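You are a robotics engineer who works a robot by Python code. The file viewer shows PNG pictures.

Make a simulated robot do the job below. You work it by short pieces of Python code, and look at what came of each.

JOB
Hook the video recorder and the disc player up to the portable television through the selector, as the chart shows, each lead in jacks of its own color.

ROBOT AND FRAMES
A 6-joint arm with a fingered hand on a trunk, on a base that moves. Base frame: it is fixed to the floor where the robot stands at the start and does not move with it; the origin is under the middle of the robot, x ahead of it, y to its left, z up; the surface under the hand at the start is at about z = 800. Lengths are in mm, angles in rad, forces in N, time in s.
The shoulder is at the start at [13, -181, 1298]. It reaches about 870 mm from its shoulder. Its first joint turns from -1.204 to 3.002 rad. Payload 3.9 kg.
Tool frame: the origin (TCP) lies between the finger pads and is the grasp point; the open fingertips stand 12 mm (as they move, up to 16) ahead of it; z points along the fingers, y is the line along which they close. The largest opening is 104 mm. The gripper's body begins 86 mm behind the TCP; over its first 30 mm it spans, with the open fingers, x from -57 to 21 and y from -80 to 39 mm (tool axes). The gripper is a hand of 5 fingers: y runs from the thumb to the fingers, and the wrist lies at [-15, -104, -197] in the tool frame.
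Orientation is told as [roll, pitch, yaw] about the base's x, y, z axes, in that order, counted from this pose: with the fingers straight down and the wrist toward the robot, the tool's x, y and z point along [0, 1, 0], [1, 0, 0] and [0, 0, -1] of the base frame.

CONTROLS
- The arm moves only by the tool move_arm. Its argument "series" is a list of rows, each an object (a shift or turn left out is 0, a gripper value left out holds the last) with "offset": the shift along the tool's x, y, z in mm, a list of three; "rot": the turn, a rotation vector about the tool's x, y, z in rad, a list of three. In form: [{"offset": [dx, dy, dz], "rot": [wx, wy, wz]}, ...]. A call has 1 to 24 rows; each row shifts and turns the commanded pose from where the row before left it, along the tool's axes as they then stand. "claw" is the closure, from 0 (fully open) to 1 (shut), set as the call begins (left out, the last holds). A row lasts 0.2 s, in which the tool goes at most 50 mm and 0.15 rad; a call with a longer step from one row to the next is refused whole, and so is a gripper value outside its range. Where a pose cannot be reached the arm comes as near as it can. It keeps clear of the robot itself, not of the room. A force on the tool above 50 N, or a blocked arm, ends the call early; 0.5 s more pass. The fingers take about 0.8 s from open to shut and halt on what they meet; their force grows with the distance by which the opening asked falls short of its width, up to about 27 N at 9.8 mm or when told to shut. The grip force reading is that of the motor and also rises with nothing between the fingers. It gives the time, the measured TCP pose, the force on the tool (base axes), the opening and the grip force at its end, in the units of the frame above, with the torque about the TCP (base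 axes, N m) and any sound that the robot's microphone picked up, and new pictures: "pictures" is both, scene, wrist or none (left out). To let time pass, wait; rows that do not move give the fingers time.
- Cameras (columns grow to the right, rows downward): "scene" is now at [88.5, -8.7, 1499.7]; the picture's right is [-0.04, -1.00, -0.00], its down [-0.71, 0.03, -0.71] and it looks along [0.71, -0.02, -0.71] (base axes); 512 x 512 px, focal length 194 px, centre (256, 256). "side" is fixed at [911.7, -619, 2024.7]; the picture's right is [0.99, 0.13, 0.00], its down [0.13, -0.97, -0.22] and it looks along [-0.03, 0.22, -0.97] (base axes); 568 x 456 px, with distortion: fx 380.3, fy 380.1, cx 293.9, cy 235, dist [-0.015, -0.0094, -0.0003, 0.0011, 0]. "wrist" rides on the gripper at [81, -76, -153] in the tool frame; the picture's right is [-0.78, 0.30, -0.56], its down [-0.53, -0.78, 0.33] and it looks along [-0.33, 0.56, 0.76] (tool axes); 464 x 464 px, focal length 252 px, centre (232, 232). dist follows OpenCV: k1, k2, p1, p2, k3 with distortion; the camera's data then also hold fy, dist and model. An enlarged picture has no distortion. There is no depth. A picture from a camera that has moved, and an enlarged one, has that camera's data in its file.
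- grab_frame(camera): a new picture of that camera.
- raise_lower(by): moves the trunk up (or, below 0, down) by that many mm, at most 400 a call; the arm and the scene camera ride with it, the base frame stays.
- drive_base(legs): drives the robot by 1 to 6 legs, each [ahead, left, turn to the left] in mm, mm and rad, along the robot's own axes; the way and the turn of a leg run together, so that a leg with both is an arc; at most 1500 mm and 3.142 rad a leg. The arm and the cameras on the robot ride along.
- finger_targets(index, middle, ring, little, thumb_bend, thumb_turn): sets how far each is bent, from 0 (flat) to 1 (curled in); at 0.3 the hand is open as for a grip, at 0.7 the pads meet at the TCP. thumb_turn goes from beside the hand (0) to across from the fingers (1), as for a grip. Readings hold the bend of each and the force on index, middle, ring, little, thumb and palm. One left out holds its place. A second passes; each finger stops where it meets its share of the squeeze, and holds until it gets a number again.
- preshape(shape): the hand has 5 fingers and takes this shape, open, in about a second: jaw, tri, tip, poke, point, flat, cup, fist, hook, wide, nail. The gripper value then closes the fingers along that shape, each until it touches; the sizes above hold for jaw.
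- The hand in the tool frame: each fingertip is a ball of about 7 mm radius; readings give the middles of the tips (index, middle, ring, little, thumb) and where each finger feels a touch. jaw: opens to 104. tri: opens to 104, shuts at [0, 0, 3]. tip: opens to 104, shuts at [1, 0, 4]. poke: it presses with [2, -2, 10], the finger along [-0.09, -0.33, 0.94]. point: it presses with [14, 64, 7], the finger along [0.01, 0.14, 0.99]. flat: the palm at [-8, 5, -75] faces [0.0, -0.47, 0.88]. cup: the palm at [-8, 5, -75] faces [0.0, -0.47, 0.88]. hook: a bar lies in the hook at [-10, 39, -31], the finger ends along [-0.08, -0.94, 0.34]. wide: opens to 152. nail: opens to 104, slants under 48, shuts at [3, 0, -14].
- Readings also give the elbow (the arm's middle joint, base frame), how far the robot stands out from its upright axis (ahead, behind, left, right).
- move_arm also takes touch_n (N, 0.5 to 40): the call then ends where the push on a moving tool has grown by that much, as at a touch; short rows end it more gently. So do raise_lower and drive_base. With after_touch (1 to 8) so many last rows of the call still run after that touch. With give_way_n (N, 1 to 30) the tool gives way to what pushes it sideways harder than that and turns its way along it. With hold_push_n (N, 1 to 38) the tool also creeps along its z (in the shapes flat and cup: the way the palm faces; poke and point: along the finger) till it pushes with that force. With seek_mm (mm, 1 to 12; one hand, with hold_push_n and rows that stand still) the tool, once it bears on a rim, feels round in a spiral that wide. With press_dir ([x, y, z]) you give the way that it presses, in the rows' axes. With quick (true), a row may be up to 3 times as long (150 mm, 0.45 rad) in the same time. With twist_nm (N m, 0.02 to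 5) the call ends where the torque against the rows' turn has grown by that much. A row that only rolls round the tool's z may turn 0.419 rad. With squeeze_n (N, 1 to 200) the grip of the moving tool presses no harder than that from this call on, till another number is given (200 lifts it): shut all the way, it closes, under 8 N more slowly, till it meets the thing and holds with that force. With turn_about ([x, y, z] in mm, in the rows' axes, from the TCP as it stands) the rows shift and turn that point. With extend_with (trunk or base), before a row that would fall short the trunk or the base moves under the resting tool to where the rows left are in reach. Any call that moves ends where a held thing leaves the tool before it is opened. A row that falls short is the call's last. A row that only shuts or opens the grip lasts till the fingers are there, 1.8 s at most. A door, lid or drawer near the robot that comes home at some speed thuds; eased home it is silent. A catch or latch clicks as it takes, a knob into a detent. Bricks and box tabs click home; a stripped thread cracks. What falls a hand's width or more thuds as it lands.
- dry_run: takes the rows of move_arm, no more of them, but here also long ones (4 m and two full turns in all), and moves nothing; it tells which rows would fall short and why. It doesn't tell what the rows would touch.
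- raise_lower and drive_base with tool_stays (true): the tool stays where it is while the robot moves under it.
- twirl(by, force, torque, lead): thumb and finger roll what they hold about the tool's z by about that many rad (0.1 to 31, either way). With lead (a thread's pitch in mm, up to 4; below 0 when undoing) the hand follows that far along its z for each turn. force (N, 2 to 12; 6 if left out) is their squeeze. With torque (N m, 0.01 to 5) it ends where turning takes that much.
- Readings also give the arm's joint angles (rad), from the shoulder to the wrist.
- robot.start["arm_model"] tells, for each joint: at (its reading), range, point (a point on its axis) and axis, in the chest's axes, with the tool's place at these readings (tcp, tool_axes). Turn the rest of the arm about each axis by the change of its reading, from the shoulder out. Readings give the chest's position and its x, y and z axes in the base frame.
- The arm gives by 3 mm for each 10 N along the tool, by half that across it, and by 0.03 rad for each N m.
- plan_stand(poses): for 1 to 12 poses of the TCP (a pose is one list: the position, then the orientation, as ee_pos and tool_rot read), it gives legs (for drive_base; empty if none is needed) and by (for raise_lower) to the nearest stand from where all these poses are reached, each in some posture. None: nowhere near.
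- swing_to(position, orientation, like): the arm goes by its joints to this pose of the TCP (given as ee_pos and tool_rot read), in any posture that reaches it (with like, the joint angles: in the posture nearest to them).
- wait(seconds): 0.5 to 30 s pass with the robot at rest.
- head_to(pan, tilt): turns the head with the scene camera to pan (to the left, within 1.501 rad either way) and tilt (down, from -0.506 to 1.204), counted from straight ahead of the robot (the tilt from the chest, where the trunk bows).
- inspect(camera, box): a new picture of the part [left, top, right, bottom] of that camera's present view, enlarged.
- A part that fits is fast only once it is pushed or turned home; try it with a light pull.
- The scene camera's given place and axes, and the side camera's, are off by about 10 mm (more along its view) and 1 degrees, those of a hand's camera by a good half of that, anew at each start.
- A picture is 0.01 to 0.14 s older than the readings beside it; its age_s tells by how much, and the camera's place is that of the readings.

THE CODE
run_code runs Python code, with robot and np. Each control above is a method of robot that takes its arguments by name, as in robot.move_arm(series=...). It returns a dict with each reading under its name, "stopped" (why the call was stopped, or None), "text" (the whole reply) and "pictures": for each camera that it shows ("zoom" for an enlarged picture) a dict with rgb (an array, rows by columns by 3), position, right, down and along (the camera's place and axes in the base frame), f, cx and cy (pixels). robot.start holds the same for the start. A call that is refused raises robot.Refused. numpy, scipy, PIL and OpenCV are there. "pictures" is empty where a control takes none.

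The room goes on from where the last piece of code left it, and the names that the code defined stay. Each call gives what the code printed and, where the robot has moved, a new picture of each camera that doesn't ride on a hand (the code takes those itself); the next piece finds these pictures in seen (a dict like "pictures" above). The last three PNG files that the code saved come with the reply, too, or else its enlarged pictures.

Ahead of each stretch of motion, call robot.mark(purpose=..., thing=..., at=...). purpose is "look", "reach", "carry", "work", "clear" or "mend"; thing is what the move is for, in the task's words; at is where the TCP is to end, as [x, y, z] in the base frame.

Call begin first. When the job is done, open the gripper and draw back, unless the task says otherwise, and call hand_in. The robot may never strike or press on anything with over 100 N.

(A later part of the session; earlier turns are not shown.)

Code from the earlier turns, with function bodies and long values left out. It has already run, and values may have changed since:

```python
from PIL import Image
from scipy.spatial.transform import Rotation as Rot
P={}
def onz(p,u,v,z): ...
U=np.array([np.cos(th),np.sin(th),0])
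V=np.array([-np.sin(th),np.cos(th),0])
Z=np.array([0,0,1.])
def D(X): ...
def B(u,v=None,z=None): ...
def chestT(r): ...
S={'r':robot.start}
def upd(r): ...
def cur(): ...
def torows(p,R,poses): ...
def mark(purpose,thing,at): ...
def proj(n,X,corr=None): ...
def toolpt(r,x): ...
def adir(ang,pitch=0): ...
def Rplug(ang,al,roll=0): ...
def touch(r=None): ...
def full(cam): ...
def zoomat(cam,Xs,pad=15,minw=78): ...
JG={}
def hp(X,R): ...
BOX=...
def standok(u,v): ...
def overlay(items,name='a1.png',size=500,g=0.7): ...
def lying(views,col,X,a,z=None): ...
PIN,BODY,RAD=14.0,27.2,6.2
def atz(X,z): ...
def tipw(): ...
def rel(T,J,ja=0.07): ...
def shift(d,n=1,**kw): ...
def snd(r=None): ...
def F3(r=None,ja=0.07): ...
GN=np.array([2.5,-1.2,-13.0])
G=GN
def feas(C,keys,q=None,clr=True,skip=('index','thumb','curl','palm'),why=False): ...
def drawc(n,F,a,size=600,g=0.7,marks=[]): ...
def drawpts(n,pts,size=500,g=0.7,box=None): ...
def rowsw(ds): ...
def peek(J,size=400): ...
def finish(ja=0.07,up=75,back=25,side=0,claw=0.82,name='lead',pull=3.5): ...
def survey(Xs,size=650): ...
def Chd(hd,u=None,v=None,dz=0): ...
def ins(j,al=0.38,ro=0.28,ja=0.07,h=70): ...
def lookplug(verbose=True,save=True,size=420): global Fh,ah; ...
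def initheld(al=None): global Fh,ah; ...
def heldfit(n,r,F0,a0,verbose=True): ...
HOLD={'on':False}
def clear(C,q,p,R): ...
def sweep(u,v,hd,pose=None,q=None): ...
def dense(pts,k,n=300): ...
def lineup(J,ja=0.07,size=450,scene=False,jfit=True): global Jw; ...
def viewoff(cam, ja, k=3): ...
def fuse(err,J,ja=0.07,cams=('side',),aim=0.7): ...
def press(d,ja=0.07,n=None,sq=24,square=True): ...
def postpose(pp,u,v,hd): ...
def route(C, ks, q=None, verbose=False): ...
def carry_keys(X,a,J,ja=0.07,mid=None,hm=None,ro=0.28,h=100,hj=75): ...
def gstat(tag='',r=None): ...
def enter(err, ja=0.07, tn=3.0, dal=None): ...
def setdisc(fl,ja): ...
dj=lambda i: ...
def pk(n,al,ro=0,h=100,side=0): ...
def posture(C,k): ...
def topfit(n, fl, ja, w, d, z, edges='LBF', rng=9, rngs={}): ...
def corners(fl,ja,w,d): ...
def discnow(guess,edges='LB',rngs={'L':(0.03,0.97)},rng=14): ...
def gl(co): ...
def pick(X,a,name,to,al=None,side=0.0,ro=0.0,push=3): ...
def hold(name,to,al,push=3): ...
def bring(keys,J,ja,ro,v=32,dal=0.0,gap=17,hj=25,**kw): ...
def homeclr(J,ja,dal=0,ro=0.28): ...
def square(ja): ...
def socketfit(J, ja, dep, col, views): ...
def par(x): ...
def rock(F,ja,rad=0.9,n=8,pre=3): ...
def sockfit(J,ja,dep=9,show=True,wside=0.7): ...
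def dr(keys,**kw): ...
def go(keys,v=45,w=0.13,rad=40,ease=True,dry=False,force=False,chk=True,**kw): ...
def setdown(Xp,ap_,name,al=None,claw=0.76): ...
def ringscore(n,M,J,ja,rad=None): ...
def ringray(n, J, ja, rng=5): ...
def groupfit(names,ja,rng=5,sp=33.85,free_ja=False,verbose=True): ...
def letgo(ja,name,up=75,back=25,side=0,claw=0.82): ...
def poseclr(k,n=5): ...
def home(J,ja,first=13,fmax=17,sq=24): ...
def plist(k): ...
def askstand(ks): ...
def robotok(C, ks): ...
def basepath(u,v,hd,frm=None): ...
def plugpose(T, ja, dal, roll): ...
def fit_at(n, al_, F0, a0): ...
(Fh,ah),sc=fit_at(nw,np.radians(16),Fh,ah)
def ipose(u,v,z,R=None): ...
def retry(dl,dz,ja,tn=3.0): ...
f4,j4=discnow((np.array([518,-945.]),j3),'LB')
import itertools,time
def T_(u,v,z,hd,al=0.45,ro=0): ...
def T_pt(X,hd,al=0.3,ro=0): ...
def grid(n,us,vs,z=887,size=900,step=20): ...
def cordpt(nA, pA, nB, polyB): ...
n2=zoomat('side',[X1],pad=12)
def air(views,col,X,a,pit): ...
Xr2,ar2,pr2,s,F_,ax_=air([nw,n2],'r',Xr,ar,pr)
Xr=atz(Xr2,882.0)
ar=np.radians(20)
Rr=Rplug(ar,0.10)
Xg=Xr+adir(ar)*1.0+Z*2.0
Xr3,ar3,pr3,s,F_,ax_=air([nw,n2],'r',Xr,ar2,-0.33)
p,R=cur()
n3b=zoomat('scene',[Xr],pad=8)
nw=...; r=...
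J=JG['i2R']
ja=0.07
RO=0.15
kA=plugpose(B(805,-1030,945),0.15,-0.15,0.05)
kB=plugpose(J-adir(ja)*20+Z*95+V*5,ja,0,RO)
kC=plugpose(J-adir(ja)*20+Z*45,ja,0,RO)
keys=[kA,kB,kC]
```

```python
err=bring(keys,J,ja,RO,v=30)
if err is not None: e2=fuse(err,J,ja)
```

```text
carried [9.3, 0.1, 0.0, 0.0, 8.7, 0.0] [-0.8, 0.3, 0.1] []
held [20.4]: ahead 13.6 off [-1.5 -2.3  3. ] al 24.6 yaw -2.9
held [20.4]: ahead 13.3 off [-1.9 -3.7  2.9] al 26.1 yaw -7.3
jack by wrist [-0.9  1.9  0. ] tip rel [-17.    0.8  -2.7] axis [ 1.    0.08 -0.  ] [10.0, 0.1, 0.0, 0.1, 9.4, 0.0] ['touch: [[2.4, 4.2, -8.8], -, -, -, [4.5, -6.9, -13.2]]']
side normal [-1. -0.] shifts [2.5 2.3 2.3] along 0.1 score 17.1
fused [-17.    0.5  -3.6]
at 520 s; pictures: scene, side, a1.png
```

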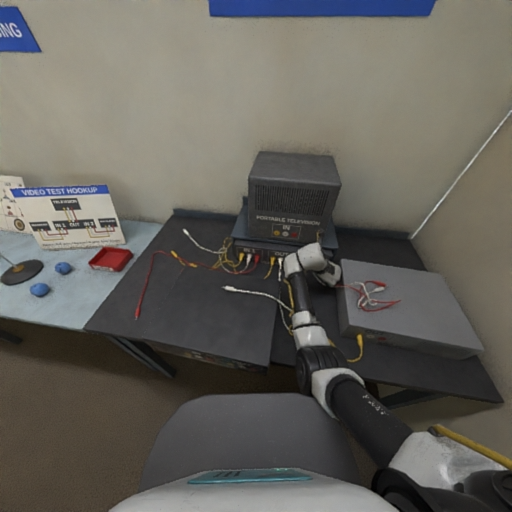

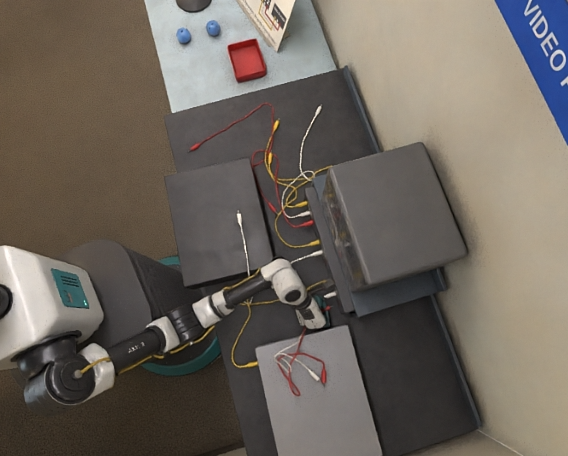

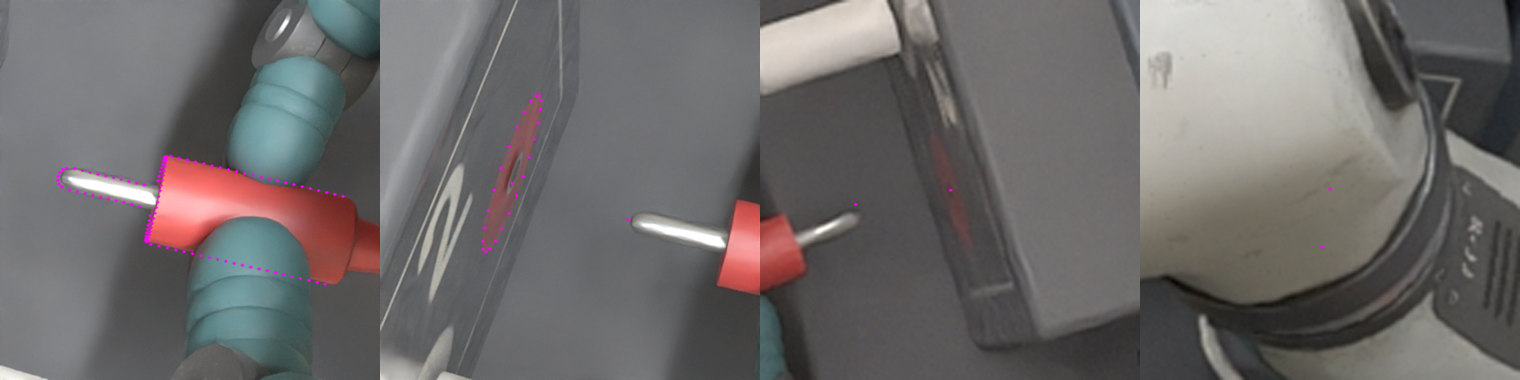

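```python
def near(err,ja,gap=5.0,dal=0.0):
    a=adir(ja);l=adir(ja+np.pi/2);d=-err[0]-gap;c=-err[1]*l-err[2]*Z;p0,R0_=cur();T0_=tipw();tl=Fh+PIN*ah
    ax=rel(R0_@ah,0,ja);w=np.zeros(3) if dal is None else -l*(dal-ax[2])-Z*ax[1];n=3;poses=[]
    for i in range(1,n+1):
        f=i/n;R=Rot.from_rotvec(w*f).as_matrix()@R0_;poses.append((T0_+a*d*f+c*f-R@tl,R))
    return upd(robot.move_arm(series=torows(p0,R0_,poses)))
mark('work','red lead, selector IN 2',plugpose(J+adir(ja)*14,ja,0,RO)[0])
r=near(e2,ja,6.0);print(r['force'])
err=lineup(J,ja,size=450);e2=fuse(err,J,ja)
```

```text
[0.6, 0.4, -0.3]
held [21.5]: ahead 14.0 off [-1.9 -3.   2.9] al 26.5 yaw -8.0
jack by wrist [0.  0.8 0. ] tip rel [-6.4  1.   2. ] axis [1.   0.02 0.  ] [10.0, 0.1, 0.0, 0.0, 9.4, 0.0] ['touch: [[1.9, 4.2, -8.9], -, -, -, [4.2, -7.4, -12.3]]']
side normal [-1.   -0.01] shifts [1.  1.1 1.1] along -0.4 score 17.7
fused [-6.4  0.8  1.3]
at 521 s; pictures: scene, side, a1.png
```

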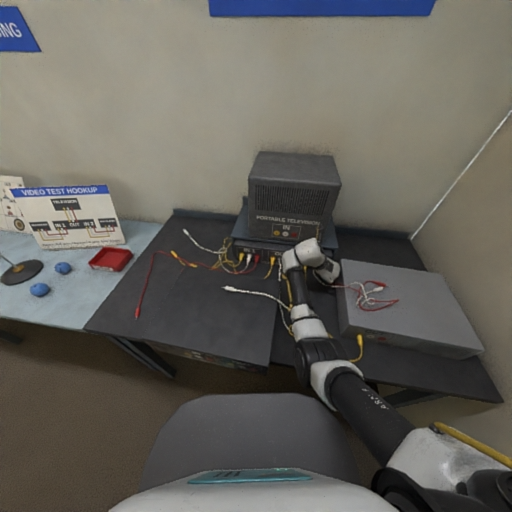

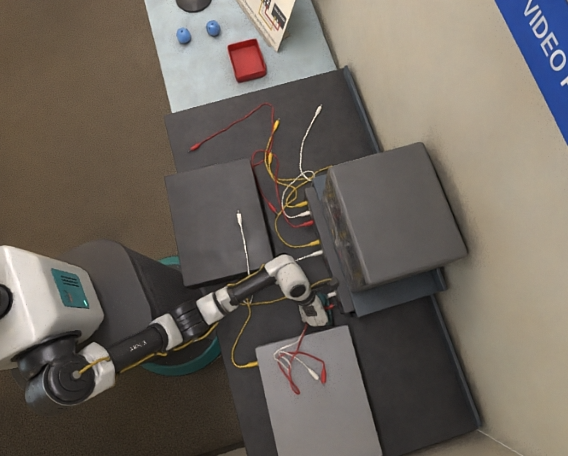

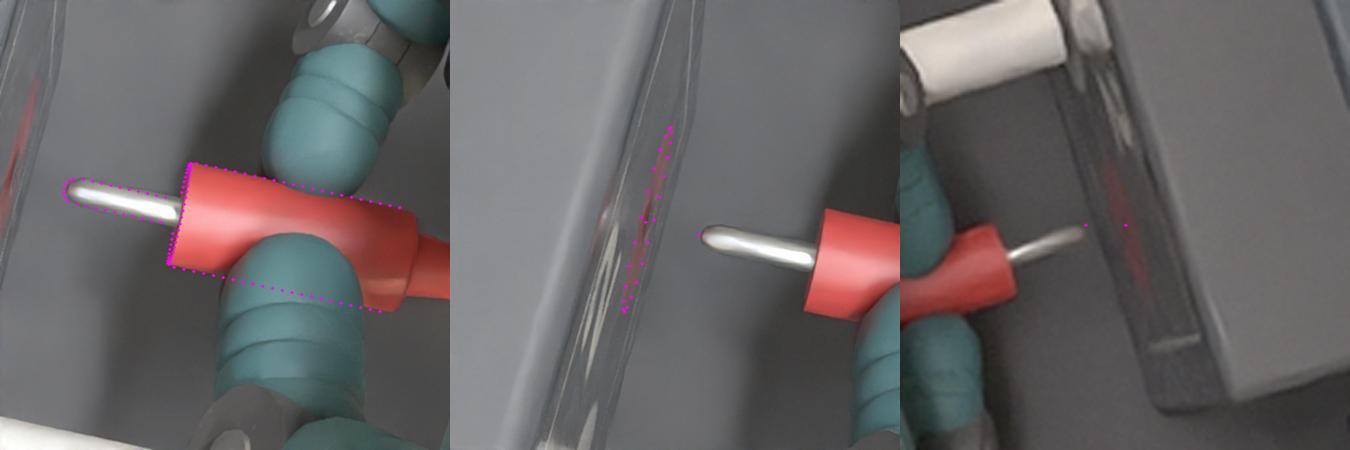

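```python
dep=enter(np.array([e2[0],0.7,1.1]),ja,tn=3.0)
lookplug(save=False);print(rel(tipw(),J,ja).round(1),rel(cur()[1]@ah,0,ja).round(2));peek(J,500)
```

```text
enter: stopped True moved [12.3  1.1 -0.3] depth 5.9 F [4.  1.1 0.9] [15.9, 0.0, 0.0, 0.0, 16.4, 0.0] []
held [19.9]: ahead 14.7 off [-1.6 -1.4  2.8] al 26.6 yaw -8.1
[6.7 1.3 1.7] [1.   0.02 0.  ]
at 523 s; pictures: scene, side, a1.png
```

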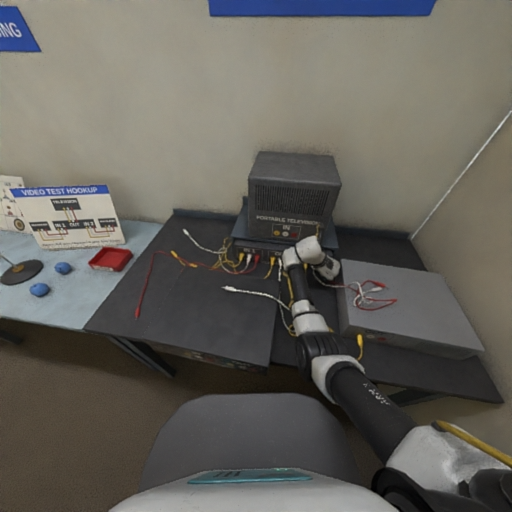

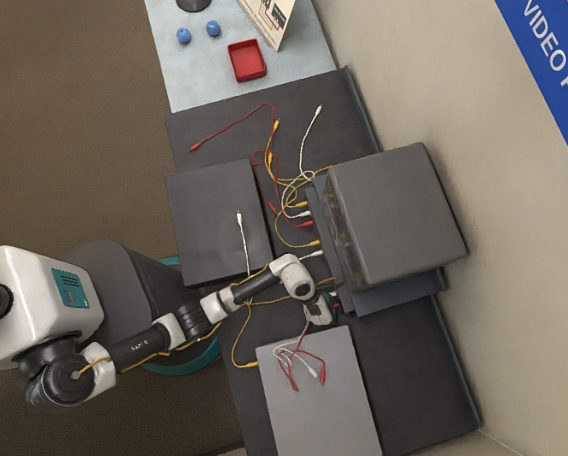

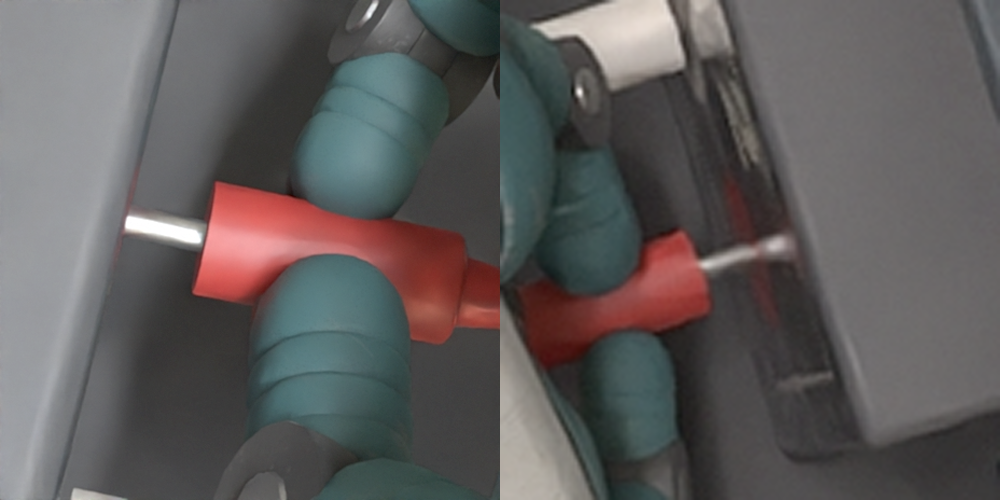

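```python
def press2(d,ja,sq=None,gw=1.0):
    p0,R=cur();n=max(3,int(np.ceil(d/1.7)));kw={} if sq is None else dict(squeeze_n=sq,claw=1.0)
    if gw: kw['give_way_n']=gw
    r=upd(robot.move_arm(series=rowsw([adir(ja)*d/n]*n),**kw))
    print('press: moved',rel(cur()[0],p0,ja).round(1),'F',F3(ja=ja),r['finger forces'],snd(),r['stopped']);return r
def gripok(): f=S['r']['finger forces'];return min(f[0],f[4])>3
def snapped(): return any('snap' in s for s in snd())
r=press2(7,ja)
if gripok() and not snapped(): r=press2(7,ja,sq=25)
print('G rel',rel(toolpt(S['r'],GN),J,ja).round(1));peek(J,500)
```

```text
press: moved [ 3.6  0.4 -0.7] F [-6.4  2.3  1.5] [21.5, 0.1, 0.0, 0.1, 22.1, 0.1] [] None
press: moved [ 5.6  1.  -0.3] F [-11.2   0.8   2.9] [24.0, 0.1, 0.0, 0.0, 25.2, 0.0] [] None
G rel [-12.8   0.2   3.7]
at 526 s; pictures: scene, side, a1.png
```

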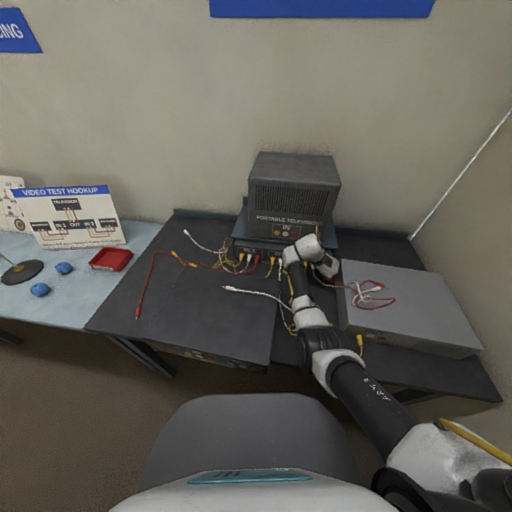

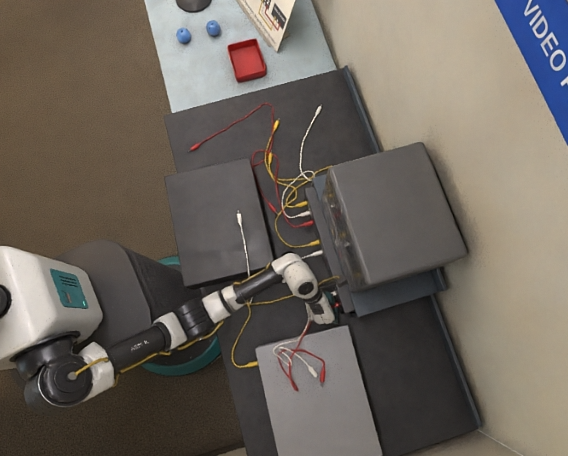

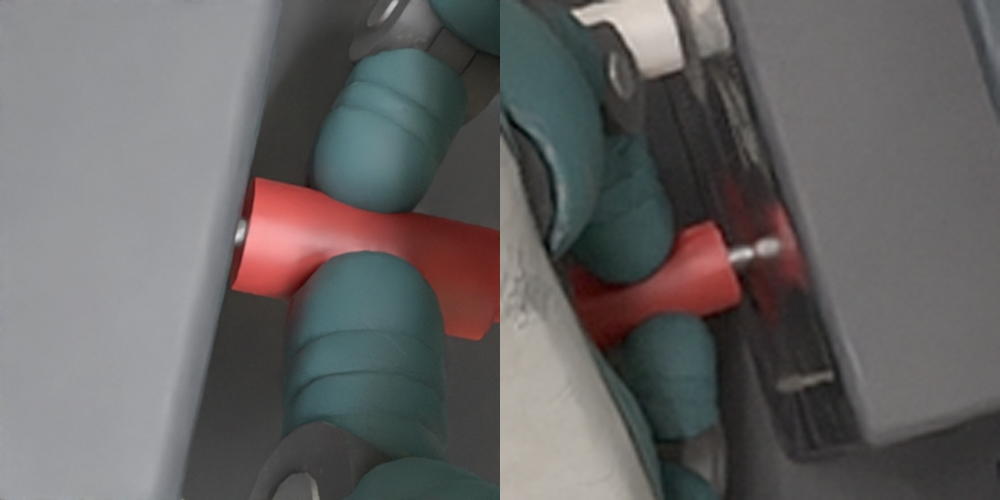

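```python
r=press2(4,ja,sq=27)
if gripok() and not snapped() and -F3(ja=ja)[0]<16: r=press2(3,ja)
print('G rel',rel(toolpt(S['r'],GN),J,ja).round(1));peek(J,500)
```

```text
press: moved [ 2.7 -0.6  1.5] F [-11.    0.9   3.6] [27.3, 0.0, 0.1, 0.0, 28.7, 0.1] ['heard: snap'] None
G rel [-10.1  -0.4   5.2]
at 527 s; pictures: scene, side, a1.png
```

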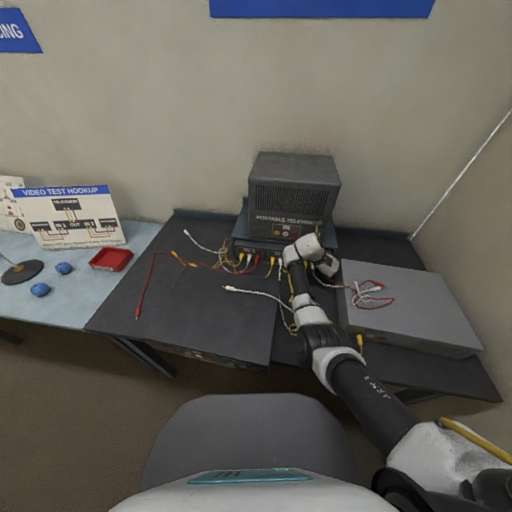

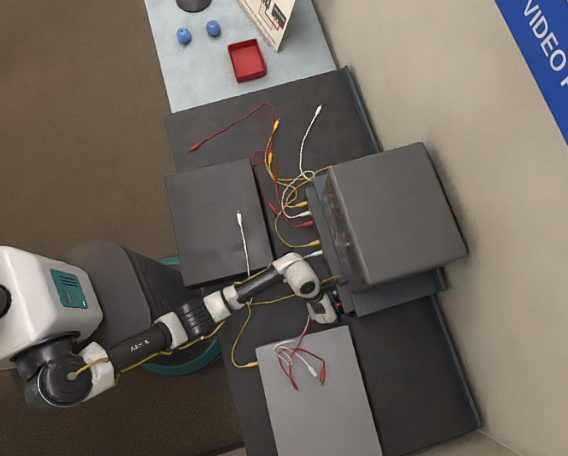

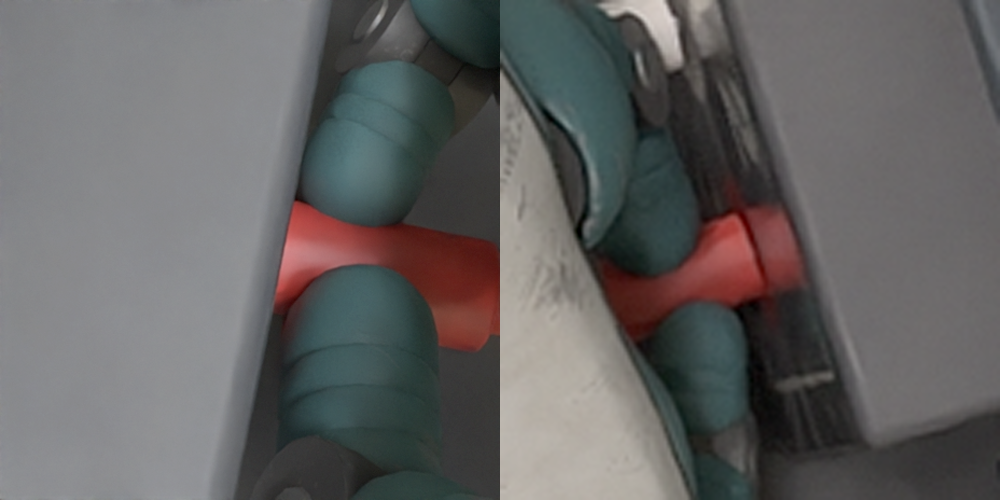

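```python
HOLD['on']=False
ok=finish(ja,up=110,back=35,side=0,claw=0.83,name='red lead')
n2=zoomat('side',[B(450,-900,890),B(840,-820,850),B(800,-1150,850),B(480,-1150,890)],pad=5)
k_=grid(n2,(480,840),(-1120,-840),z=891,step=20)
```

```text
pull: F [3.7 1.  1.9] moved [-1.9 -0.6 -0.7] []
open gap 19.8 [0.0, 0.0, 0.0, 0.1, 0.0, 0.0] [ 0.7 -0.2  0.3] []
[]
at 531 s; pictures: scene, side, a1.png
```

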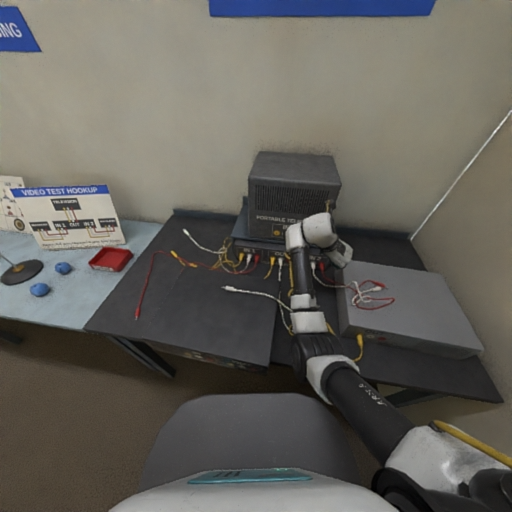

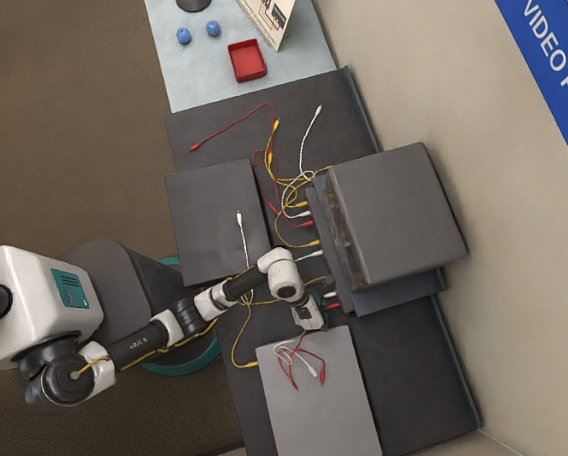

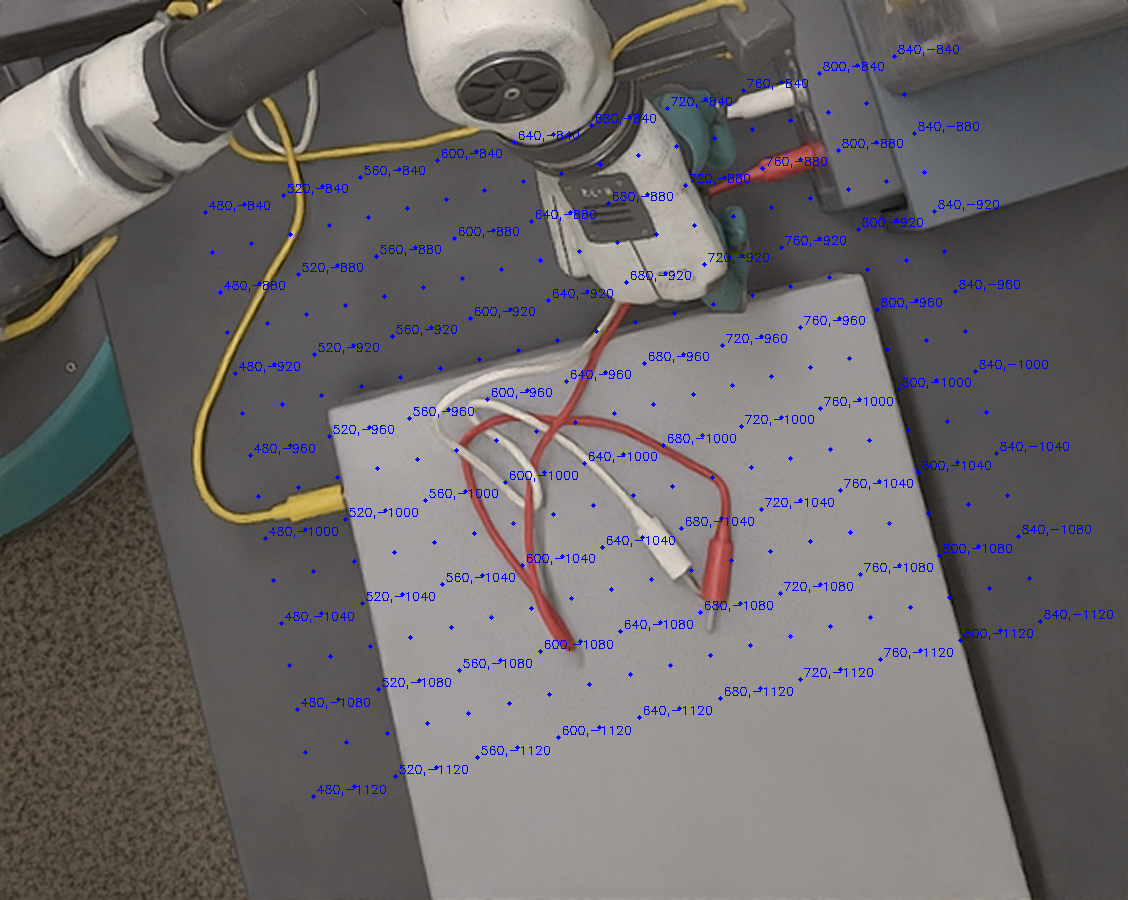

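```python
f4,j4=discnow((np.array(f4),j4),'LB');setdisc(f4,j4);print(corners(f4,j4,360,275).round(1))
print(BOX['wallR'])
n=zoomat('side',[B(520,-1300,888),B(810,-1380,800)],pad=5);n3=zoomat('scene',[B(520,-1300,888),B(810,-1380,800)],pad=5)
cs=[B(*c,888) for c in corners(f4,j4,360,275)]
Image.fromarray(np.hstack([drawpts(n,proj(n,cs+[B(695,-1365,800)]),600),drawpts(n3,proj(n3,cs+[B(695,-1365,800),B(900,-1365,800)]),600)])).save('a1.png')
C=chestT(S['r'])
for hd in (0,10,20,30):
    for al in (0.0,0.15,0.3):
        print(hd,al,feas(C,[T_pt(B(695,-1318,930),hd,al),T_pt(B(695,-1318,876),hd,al),T_pt(B(695,-1265,876),hd,al)],why=True))
```

```text
disc (np.float64(522.3), np.float64(-947.9)) 0.0205 0.19 corner moves [[12.6, -45.2], [-5.1, -46.0], [13.2, -58.7], [-4.5, -59.5]]
[[  522.3  -947.9]
 [  529.7 -1307.8]
 [  797.2  -942.3]
 [  804.6 -1302.2]]
{'o': array([   16.77, -1486.51,     0.  ]), 'a': array([0.91, 0.41, 0.  ]), 'b': array([ 0.41, -0.91,  0.  ]), 'lo': array([0, 0, 0]), 'hi': array([2000,  100, 2500])}
0 0.0 (0.23, 'lim')
0 0.15 (0.3, 'lim')
0 0.3 (0.41, 'lim')
10 0.0 (0.29, 'lim')
10 0.15 (0.4, 'lim')
10 0.3 (0.52, 'sing')
20 0.0 (0.39, 'lim')
20 0.15 (0.42, 'sing')
20 0.3 (-1, 'start')
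30 0.0 (0.4, 'sing')
30 0.15 (-1, 'start')
30 0.3 (-1, 'start')
at 531 s; pictures: a1.png
```

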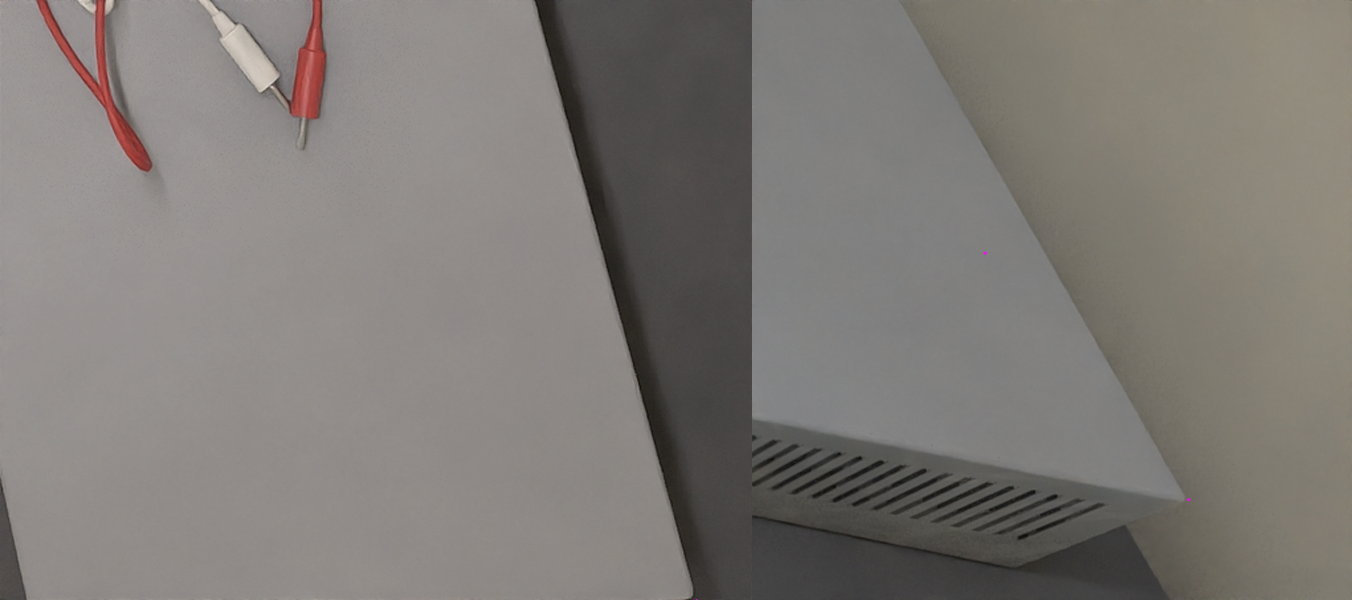

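```python
k_=600/P[n3]['rgb'].shape[0]
for px in [(1128-752,527),(1170-752,598)]: print('desk edge',D(onz(n3,px[0]/k_,px[1]/k_,800)).round())
for px in [(1186-752,499),(903-752,2),(1040-752,245)]: print('disc edge',D(onz(n3,px[0]/k_,px[1]/k_,886)).round())
print('disc foot corner',D(onz(n3,(1020-752)/k_,567/k_,806)).round())
n4=zoomat('scene',[B(1120,-1330,800),B(380,-1380,800)],pad=8)
pts=[B(u,v,800) for u in range(400,1150,50) for v in (-1320,-1340,-1360,-1380)]
Image.fromarray(drawpts(n4,proj(n4,pts),900)).save('a1.png')
print(D(BOX['wallR']['o']))
```

```text
desk edge [  560. -1365.   800.]
desk edge [  531. -1368.   800.]
disc edge [  531. -1309.   886.]
disc edge [  780. -1305.   886.]
disc edge [  641. -1307.   886.]
disc foot corner [  527. -1304.   806.]
[ -500. -1400.     0.]
at 531 s; pictures: a1.png
```

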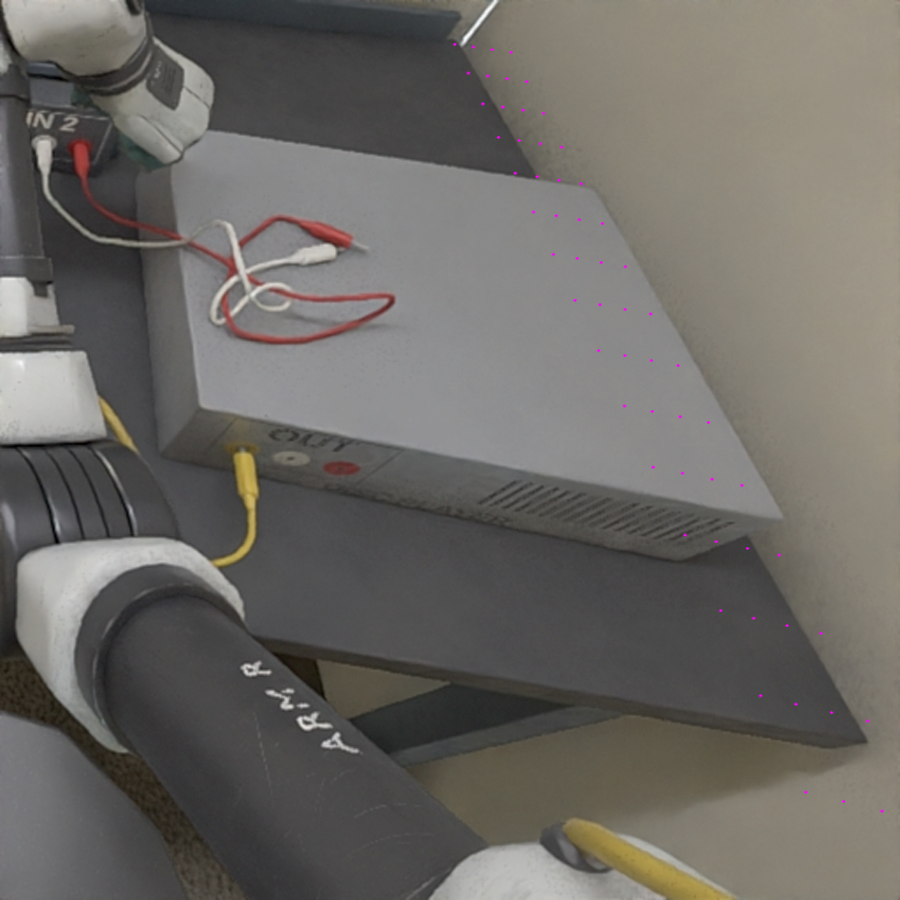

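```python
Xh=B(698,-1319,876);kk=[T_pt(B(700,-1130,985),8,0.3),T_pt(Xh+Z*50,10,0.22),T_pt(Xh,10,0.22)]
o=go(kk+[T_pt(Xh+V*55,10,0.22)],dry=True)
if dr(kk)=='ok':
    mark('reach','disc player',kk[-1][0])
    r=upd(robot.preshape(shape='point'));print(r['fingertips'])
    r=go(kk[:2],v=45,rad=30,force=True);print(r['force'],D(toolpt(r,np.array(r['fingertips'][0]))).round(1))
    nw=full('wrist');n3=zoomat('scene',[Xh],pad=25)
    Image.fromarray(np.hstack([drawpts(nw,proj(nw,[Xh]),600),drawpts(n3,proj(n3,[Xh]),600)])).save('a1.png')
```

```text
robot: ok
n 12 err 0 margin 0.07 maxdq 0.17 end [ 0.17  0.75  0.    1.57  0.09 -1.54  1.68] | clear [('thumb-disc', 1, 10), ('index-disc', 2, 10), ('curl-disc', 4, 10), ('palm-wallR', 14, 9), ('index-wallR', 18, 9)]
  min cone 0.29
[[14.1, 67.5, -1.7], [-9.3, -8.2, -51.6], [-25.0, -11.4, -57.4], [-37.5, -9.8, -63.1], [18.3, 31.9, -27.4]]
[0.0, -0.4, -0.2] [  700.8 -1316.5   931.8]
at 536 s; pictures: scene, side, a1.png
```

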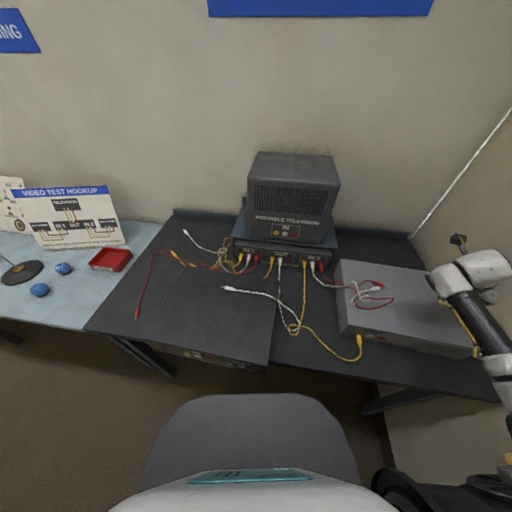

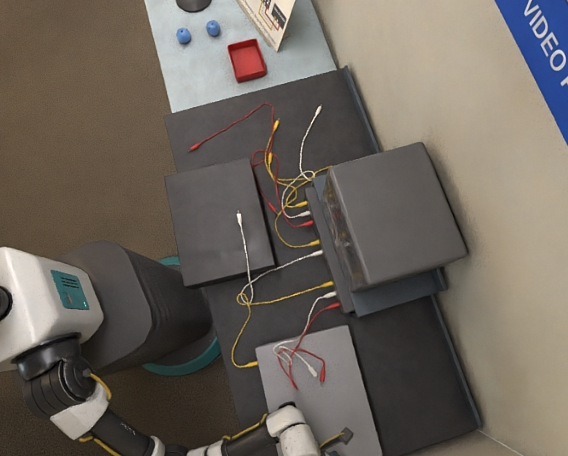

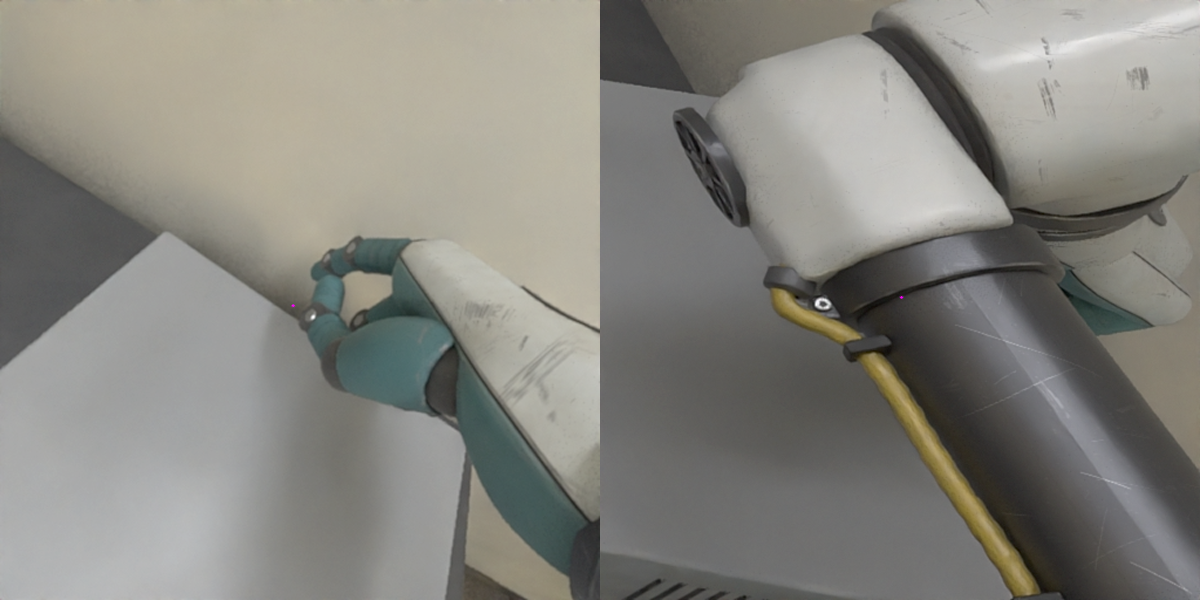

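```python
k_=600/P[nw]['rgb'].shape[0]
print('edge by wrist',[D(onz(nw,px[0]/k_,px[1]/k_,887)).round(1) for px in [(167,232),(280,305),(460,432)]])
tipi=lambda: D(toolpt(S['r'],np.array(S['r']['fingertips'][0])))
t_=tipi();r=shift(-V*4-Z*(t_[2]-895),2);r=shift(-Z*(tipi()[2]-878),4,touch_n=3);print(tipi().round(1),r['force'],touch())
```

```text
edge by wrist [array([  803.5, -1300. ,   887. ]), array([  707.2, -1305.2,   887. ]), array([  536.5, -1306. ,   887. ])]
[  699.  -1319.9   877.1] [-0.1, 1.0, -0.2] []
at 538 s; pictures: scene, side
```

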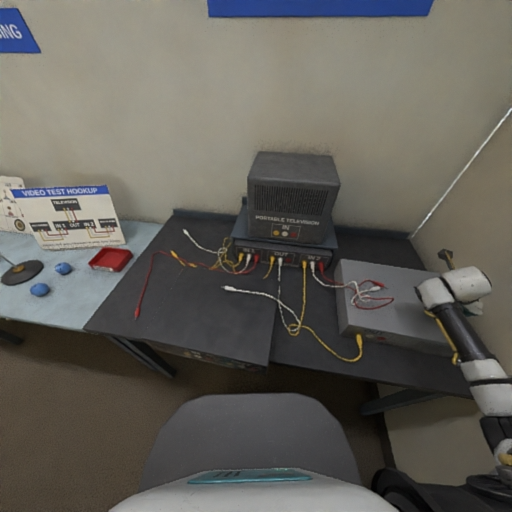

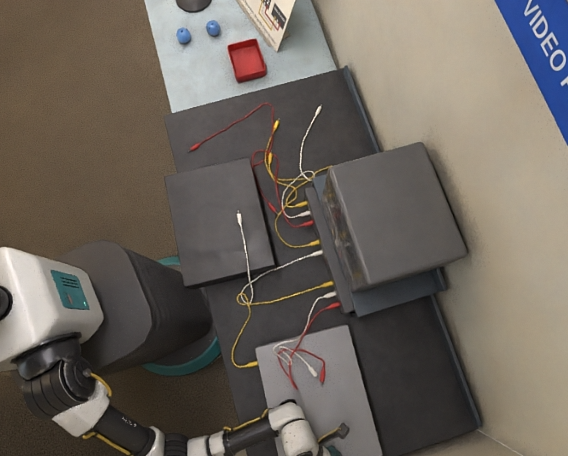

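```python
mark('work','disc player',cur()[0]+V*60)
r=shift(V*36+U*1,8);print(tipi().round(1),r['force'],touch(),r['finger forces'],snd())
f5,j5=discnow((np.array(f4)+[0,18],j4),'LB');print(corners(f5,j5,360,275).round(1))
```

```text
[  698.1 -1292.4   878.6] [3.5, -6.6, 1.7] ['touch: [[14.7, 58.3, -11.9], -, -, -, -]'] [8.9, 0.0, 0.0, 0.1, 0.0, 0.0] []
disc (np.float64(517.9), np.float64(-931.2)) 0.035 0.2 corner moves [[8.2, -28.5], [-4.3, -29.2], [8.7, -38.0], [-3.8, -38.7]]
[[  517.9  -931.2]
 [  530.5 -1291. ]
 [  792.7  -921.6]
 [  805.3 -1281.4]]
at 540 s; pictures: scene, side, a1.png
```

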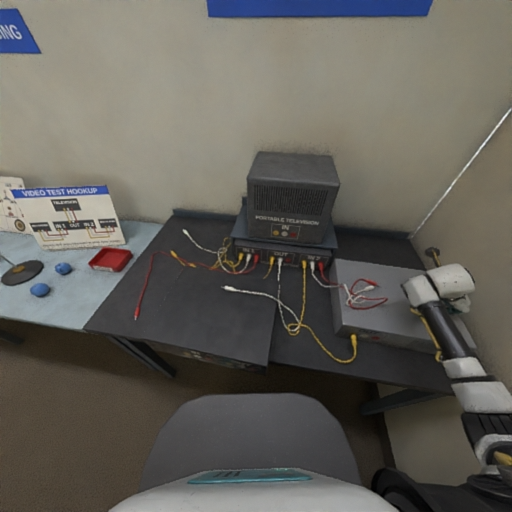

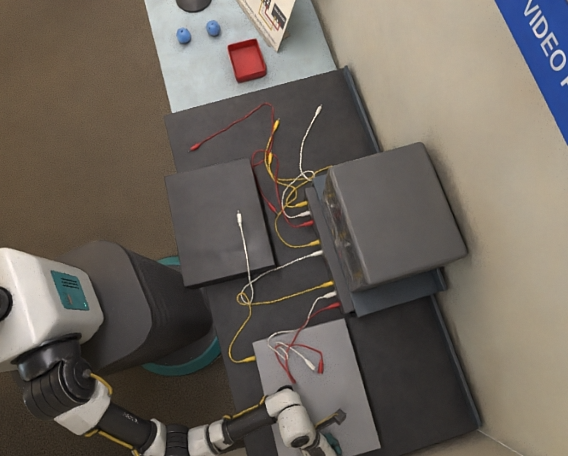

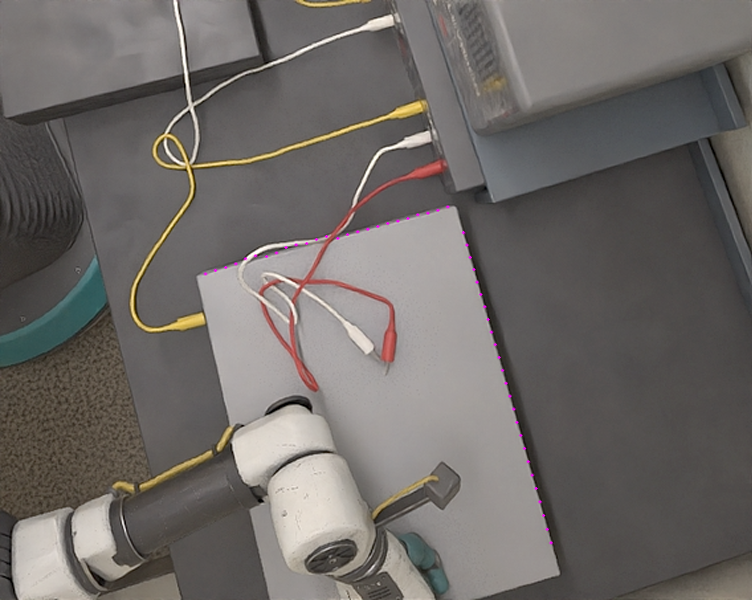

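```python
r=shift(V*26.5,6);print(tipi().round(1),r['force'],touch(),r['finger forces'],snd())
f6,j6=discnow((np.array(f5)+[-4,22],j5+0.015),'LB');print(corners(f6,j6,360,275).round(1))
n=zoomat('side',[JG['i2R']],pad=14);Image.fromarray(drawpts(n,[],600)).save('a2.png')
```

```text
[  698.1 -1262.    879.6] [3.3, -6.2, -0.3] ['touch: [[13.4, 56.0, -11.3], -, -, -, -]'] [6.9, 0.0, 0.1, 0.0, 0.0, 0.0] []
disc (np.float64(509.7), np.float64(-905.8)) 0.0587 0.21 corner moves [[0.0, -3.1], [-4.0, -3.4], [0.2, -6.1], [-3.8, -6.4]]
[[  509.7  -905.8]
 [  530.8 -1265.2]
 [  784.2  -889.7]
 [  805.3 -1249. ]]
at 543 s; pictures: scene, side, a1.png, a2.png
```

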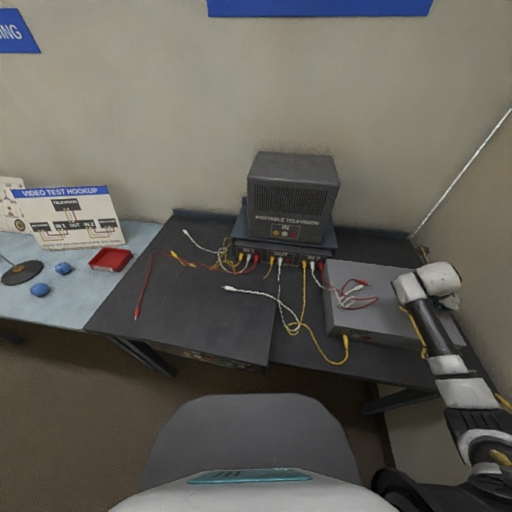

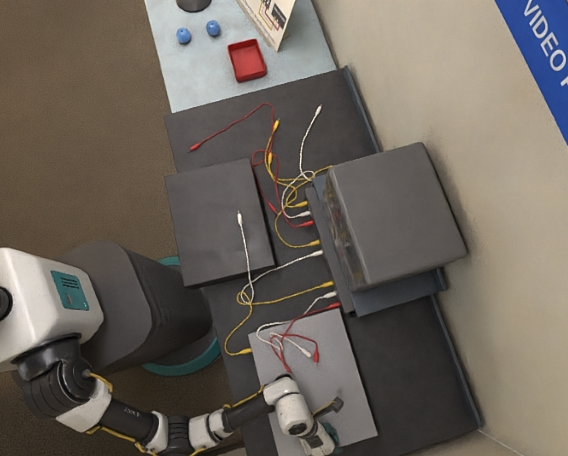

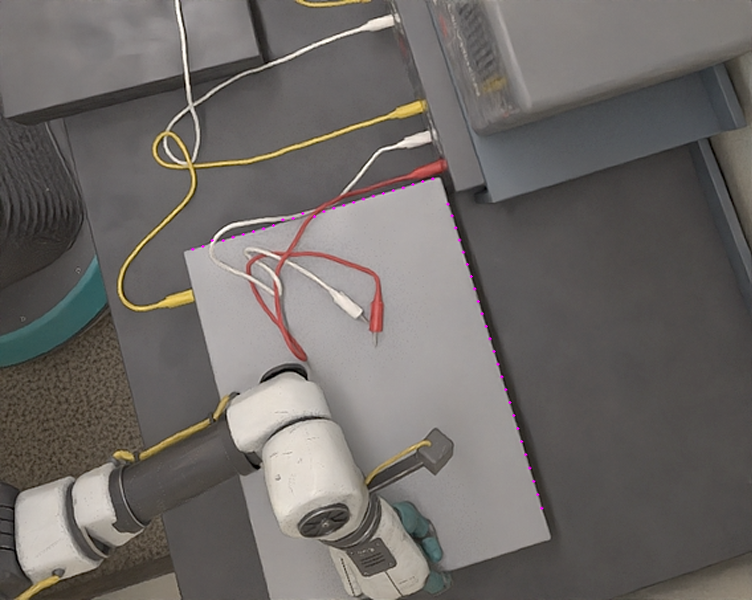

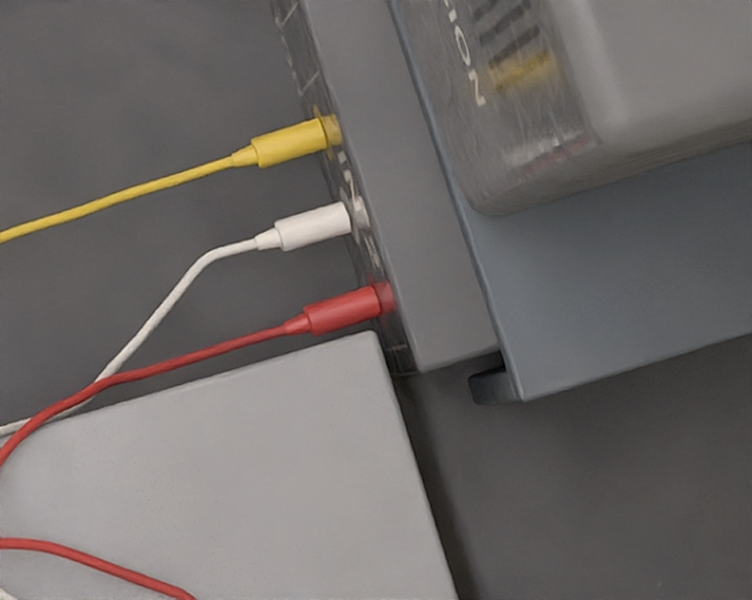

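```python
setdisc(f6,j6)
n2=zoomat('side',[B(540,-900,890),B(720,-1060,890)],pad=5)
ZT=894.2
Xw,aw,s=lying([n2],'w',B(658,-1003,ZT),np.radians(-62),z=ZT);Xr,ar,s2=lying([n2],'r',B(685,-1018,ZT),np.radians(-105),z=ZT)
print(D(Xw).round(1),np.degrees(aw),D(Xr).round(1),np.degrees(ar))
k_=grid(n2,(520,720),(-1060,-900),z=891)
t0=time.time();res=[]
for u,v,hd,dz in itertools.product((100,125,150),(-500,-570,-640,-710,-780,-850),(-0.3,0,0.3,0.6,0.9,1.2),(0,50,100)):
    if not standok(u,v): continue
    C=Chd(hd,u,v,dz)
    sc=[feas(C,[hp(X,Rplug(a,0.42)),hp(X+Z*60,Rplug(a,0.42))],why=True) for X,a in ((Xw,aw),(Xr,ar))]
    res.append((sc[0][0],sc[1][0],u,v,hd,dz,sc))
print(time.time()-t0)
for x in sorted(res,key=lambda x:-x[0])[:8]: print(x[2:])
print()
for x in sorted(res,key=lambda x:-x[1])[:8]: print(x[2:])
```

```text
[ 658.5 -989.7  894.2] -55.480330001703685 [  687.4 -1006.7   894.2] -104.8585372988152
4.431907415390015
(125, -850, 0.9, 0, [(0.24, 'lim'), (-0.0, 'fore-tv')])
(125, -640, 0.6, 0, [(0.22, 'lim'), (-1, 'start')])
(100, -500, 0.3, 100, [(0.2, 'lim'), (-1, 'start')])
(100, -850, 0.9, 0, [(0.19, 'lim'), (-1, 'start')])
(125, -500, 0, 50, [(0.18, 'lim'), (-1, 'start')])
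(100, -640, 0.6, 0, [(0.16, 'lim'), (-1, 'start')])
(125, -640, 0, 100, [(0.14, 'lim'), (-1, 'start')])
(125, -710, 0.6, 0, [(0.14, 'lim'), (-1, 'start')])

(150, -850, 0.9, 0, [(0.13, 'sing'), (0.07, 'fore-tv')])
(125, -850, 0.9, 0, [(0.24, 'lim'), (-0.0, 'fore-tv')])
(125, -710, 0.9, 100, [(-1, 'path'), (-0.02, 'fore-tv')])
(100, -640, 0.9, 50, [(-1, 'start'), (-0.22, 'lim')])
(100, -500, -0.3, 0, [(-1, 'start'), (-1, 'start')])
(100, -500, -0.3, 50, [(-1, 'start'), (-1, 'start')])
(100, -500, -0.3, 100, [(-1, 'start'), (-1, 'start')])
(100, -500, 0, 0, [(0.09, 'lim'), (-1, 'start')])
at 544 s; pictures: a1.png
```

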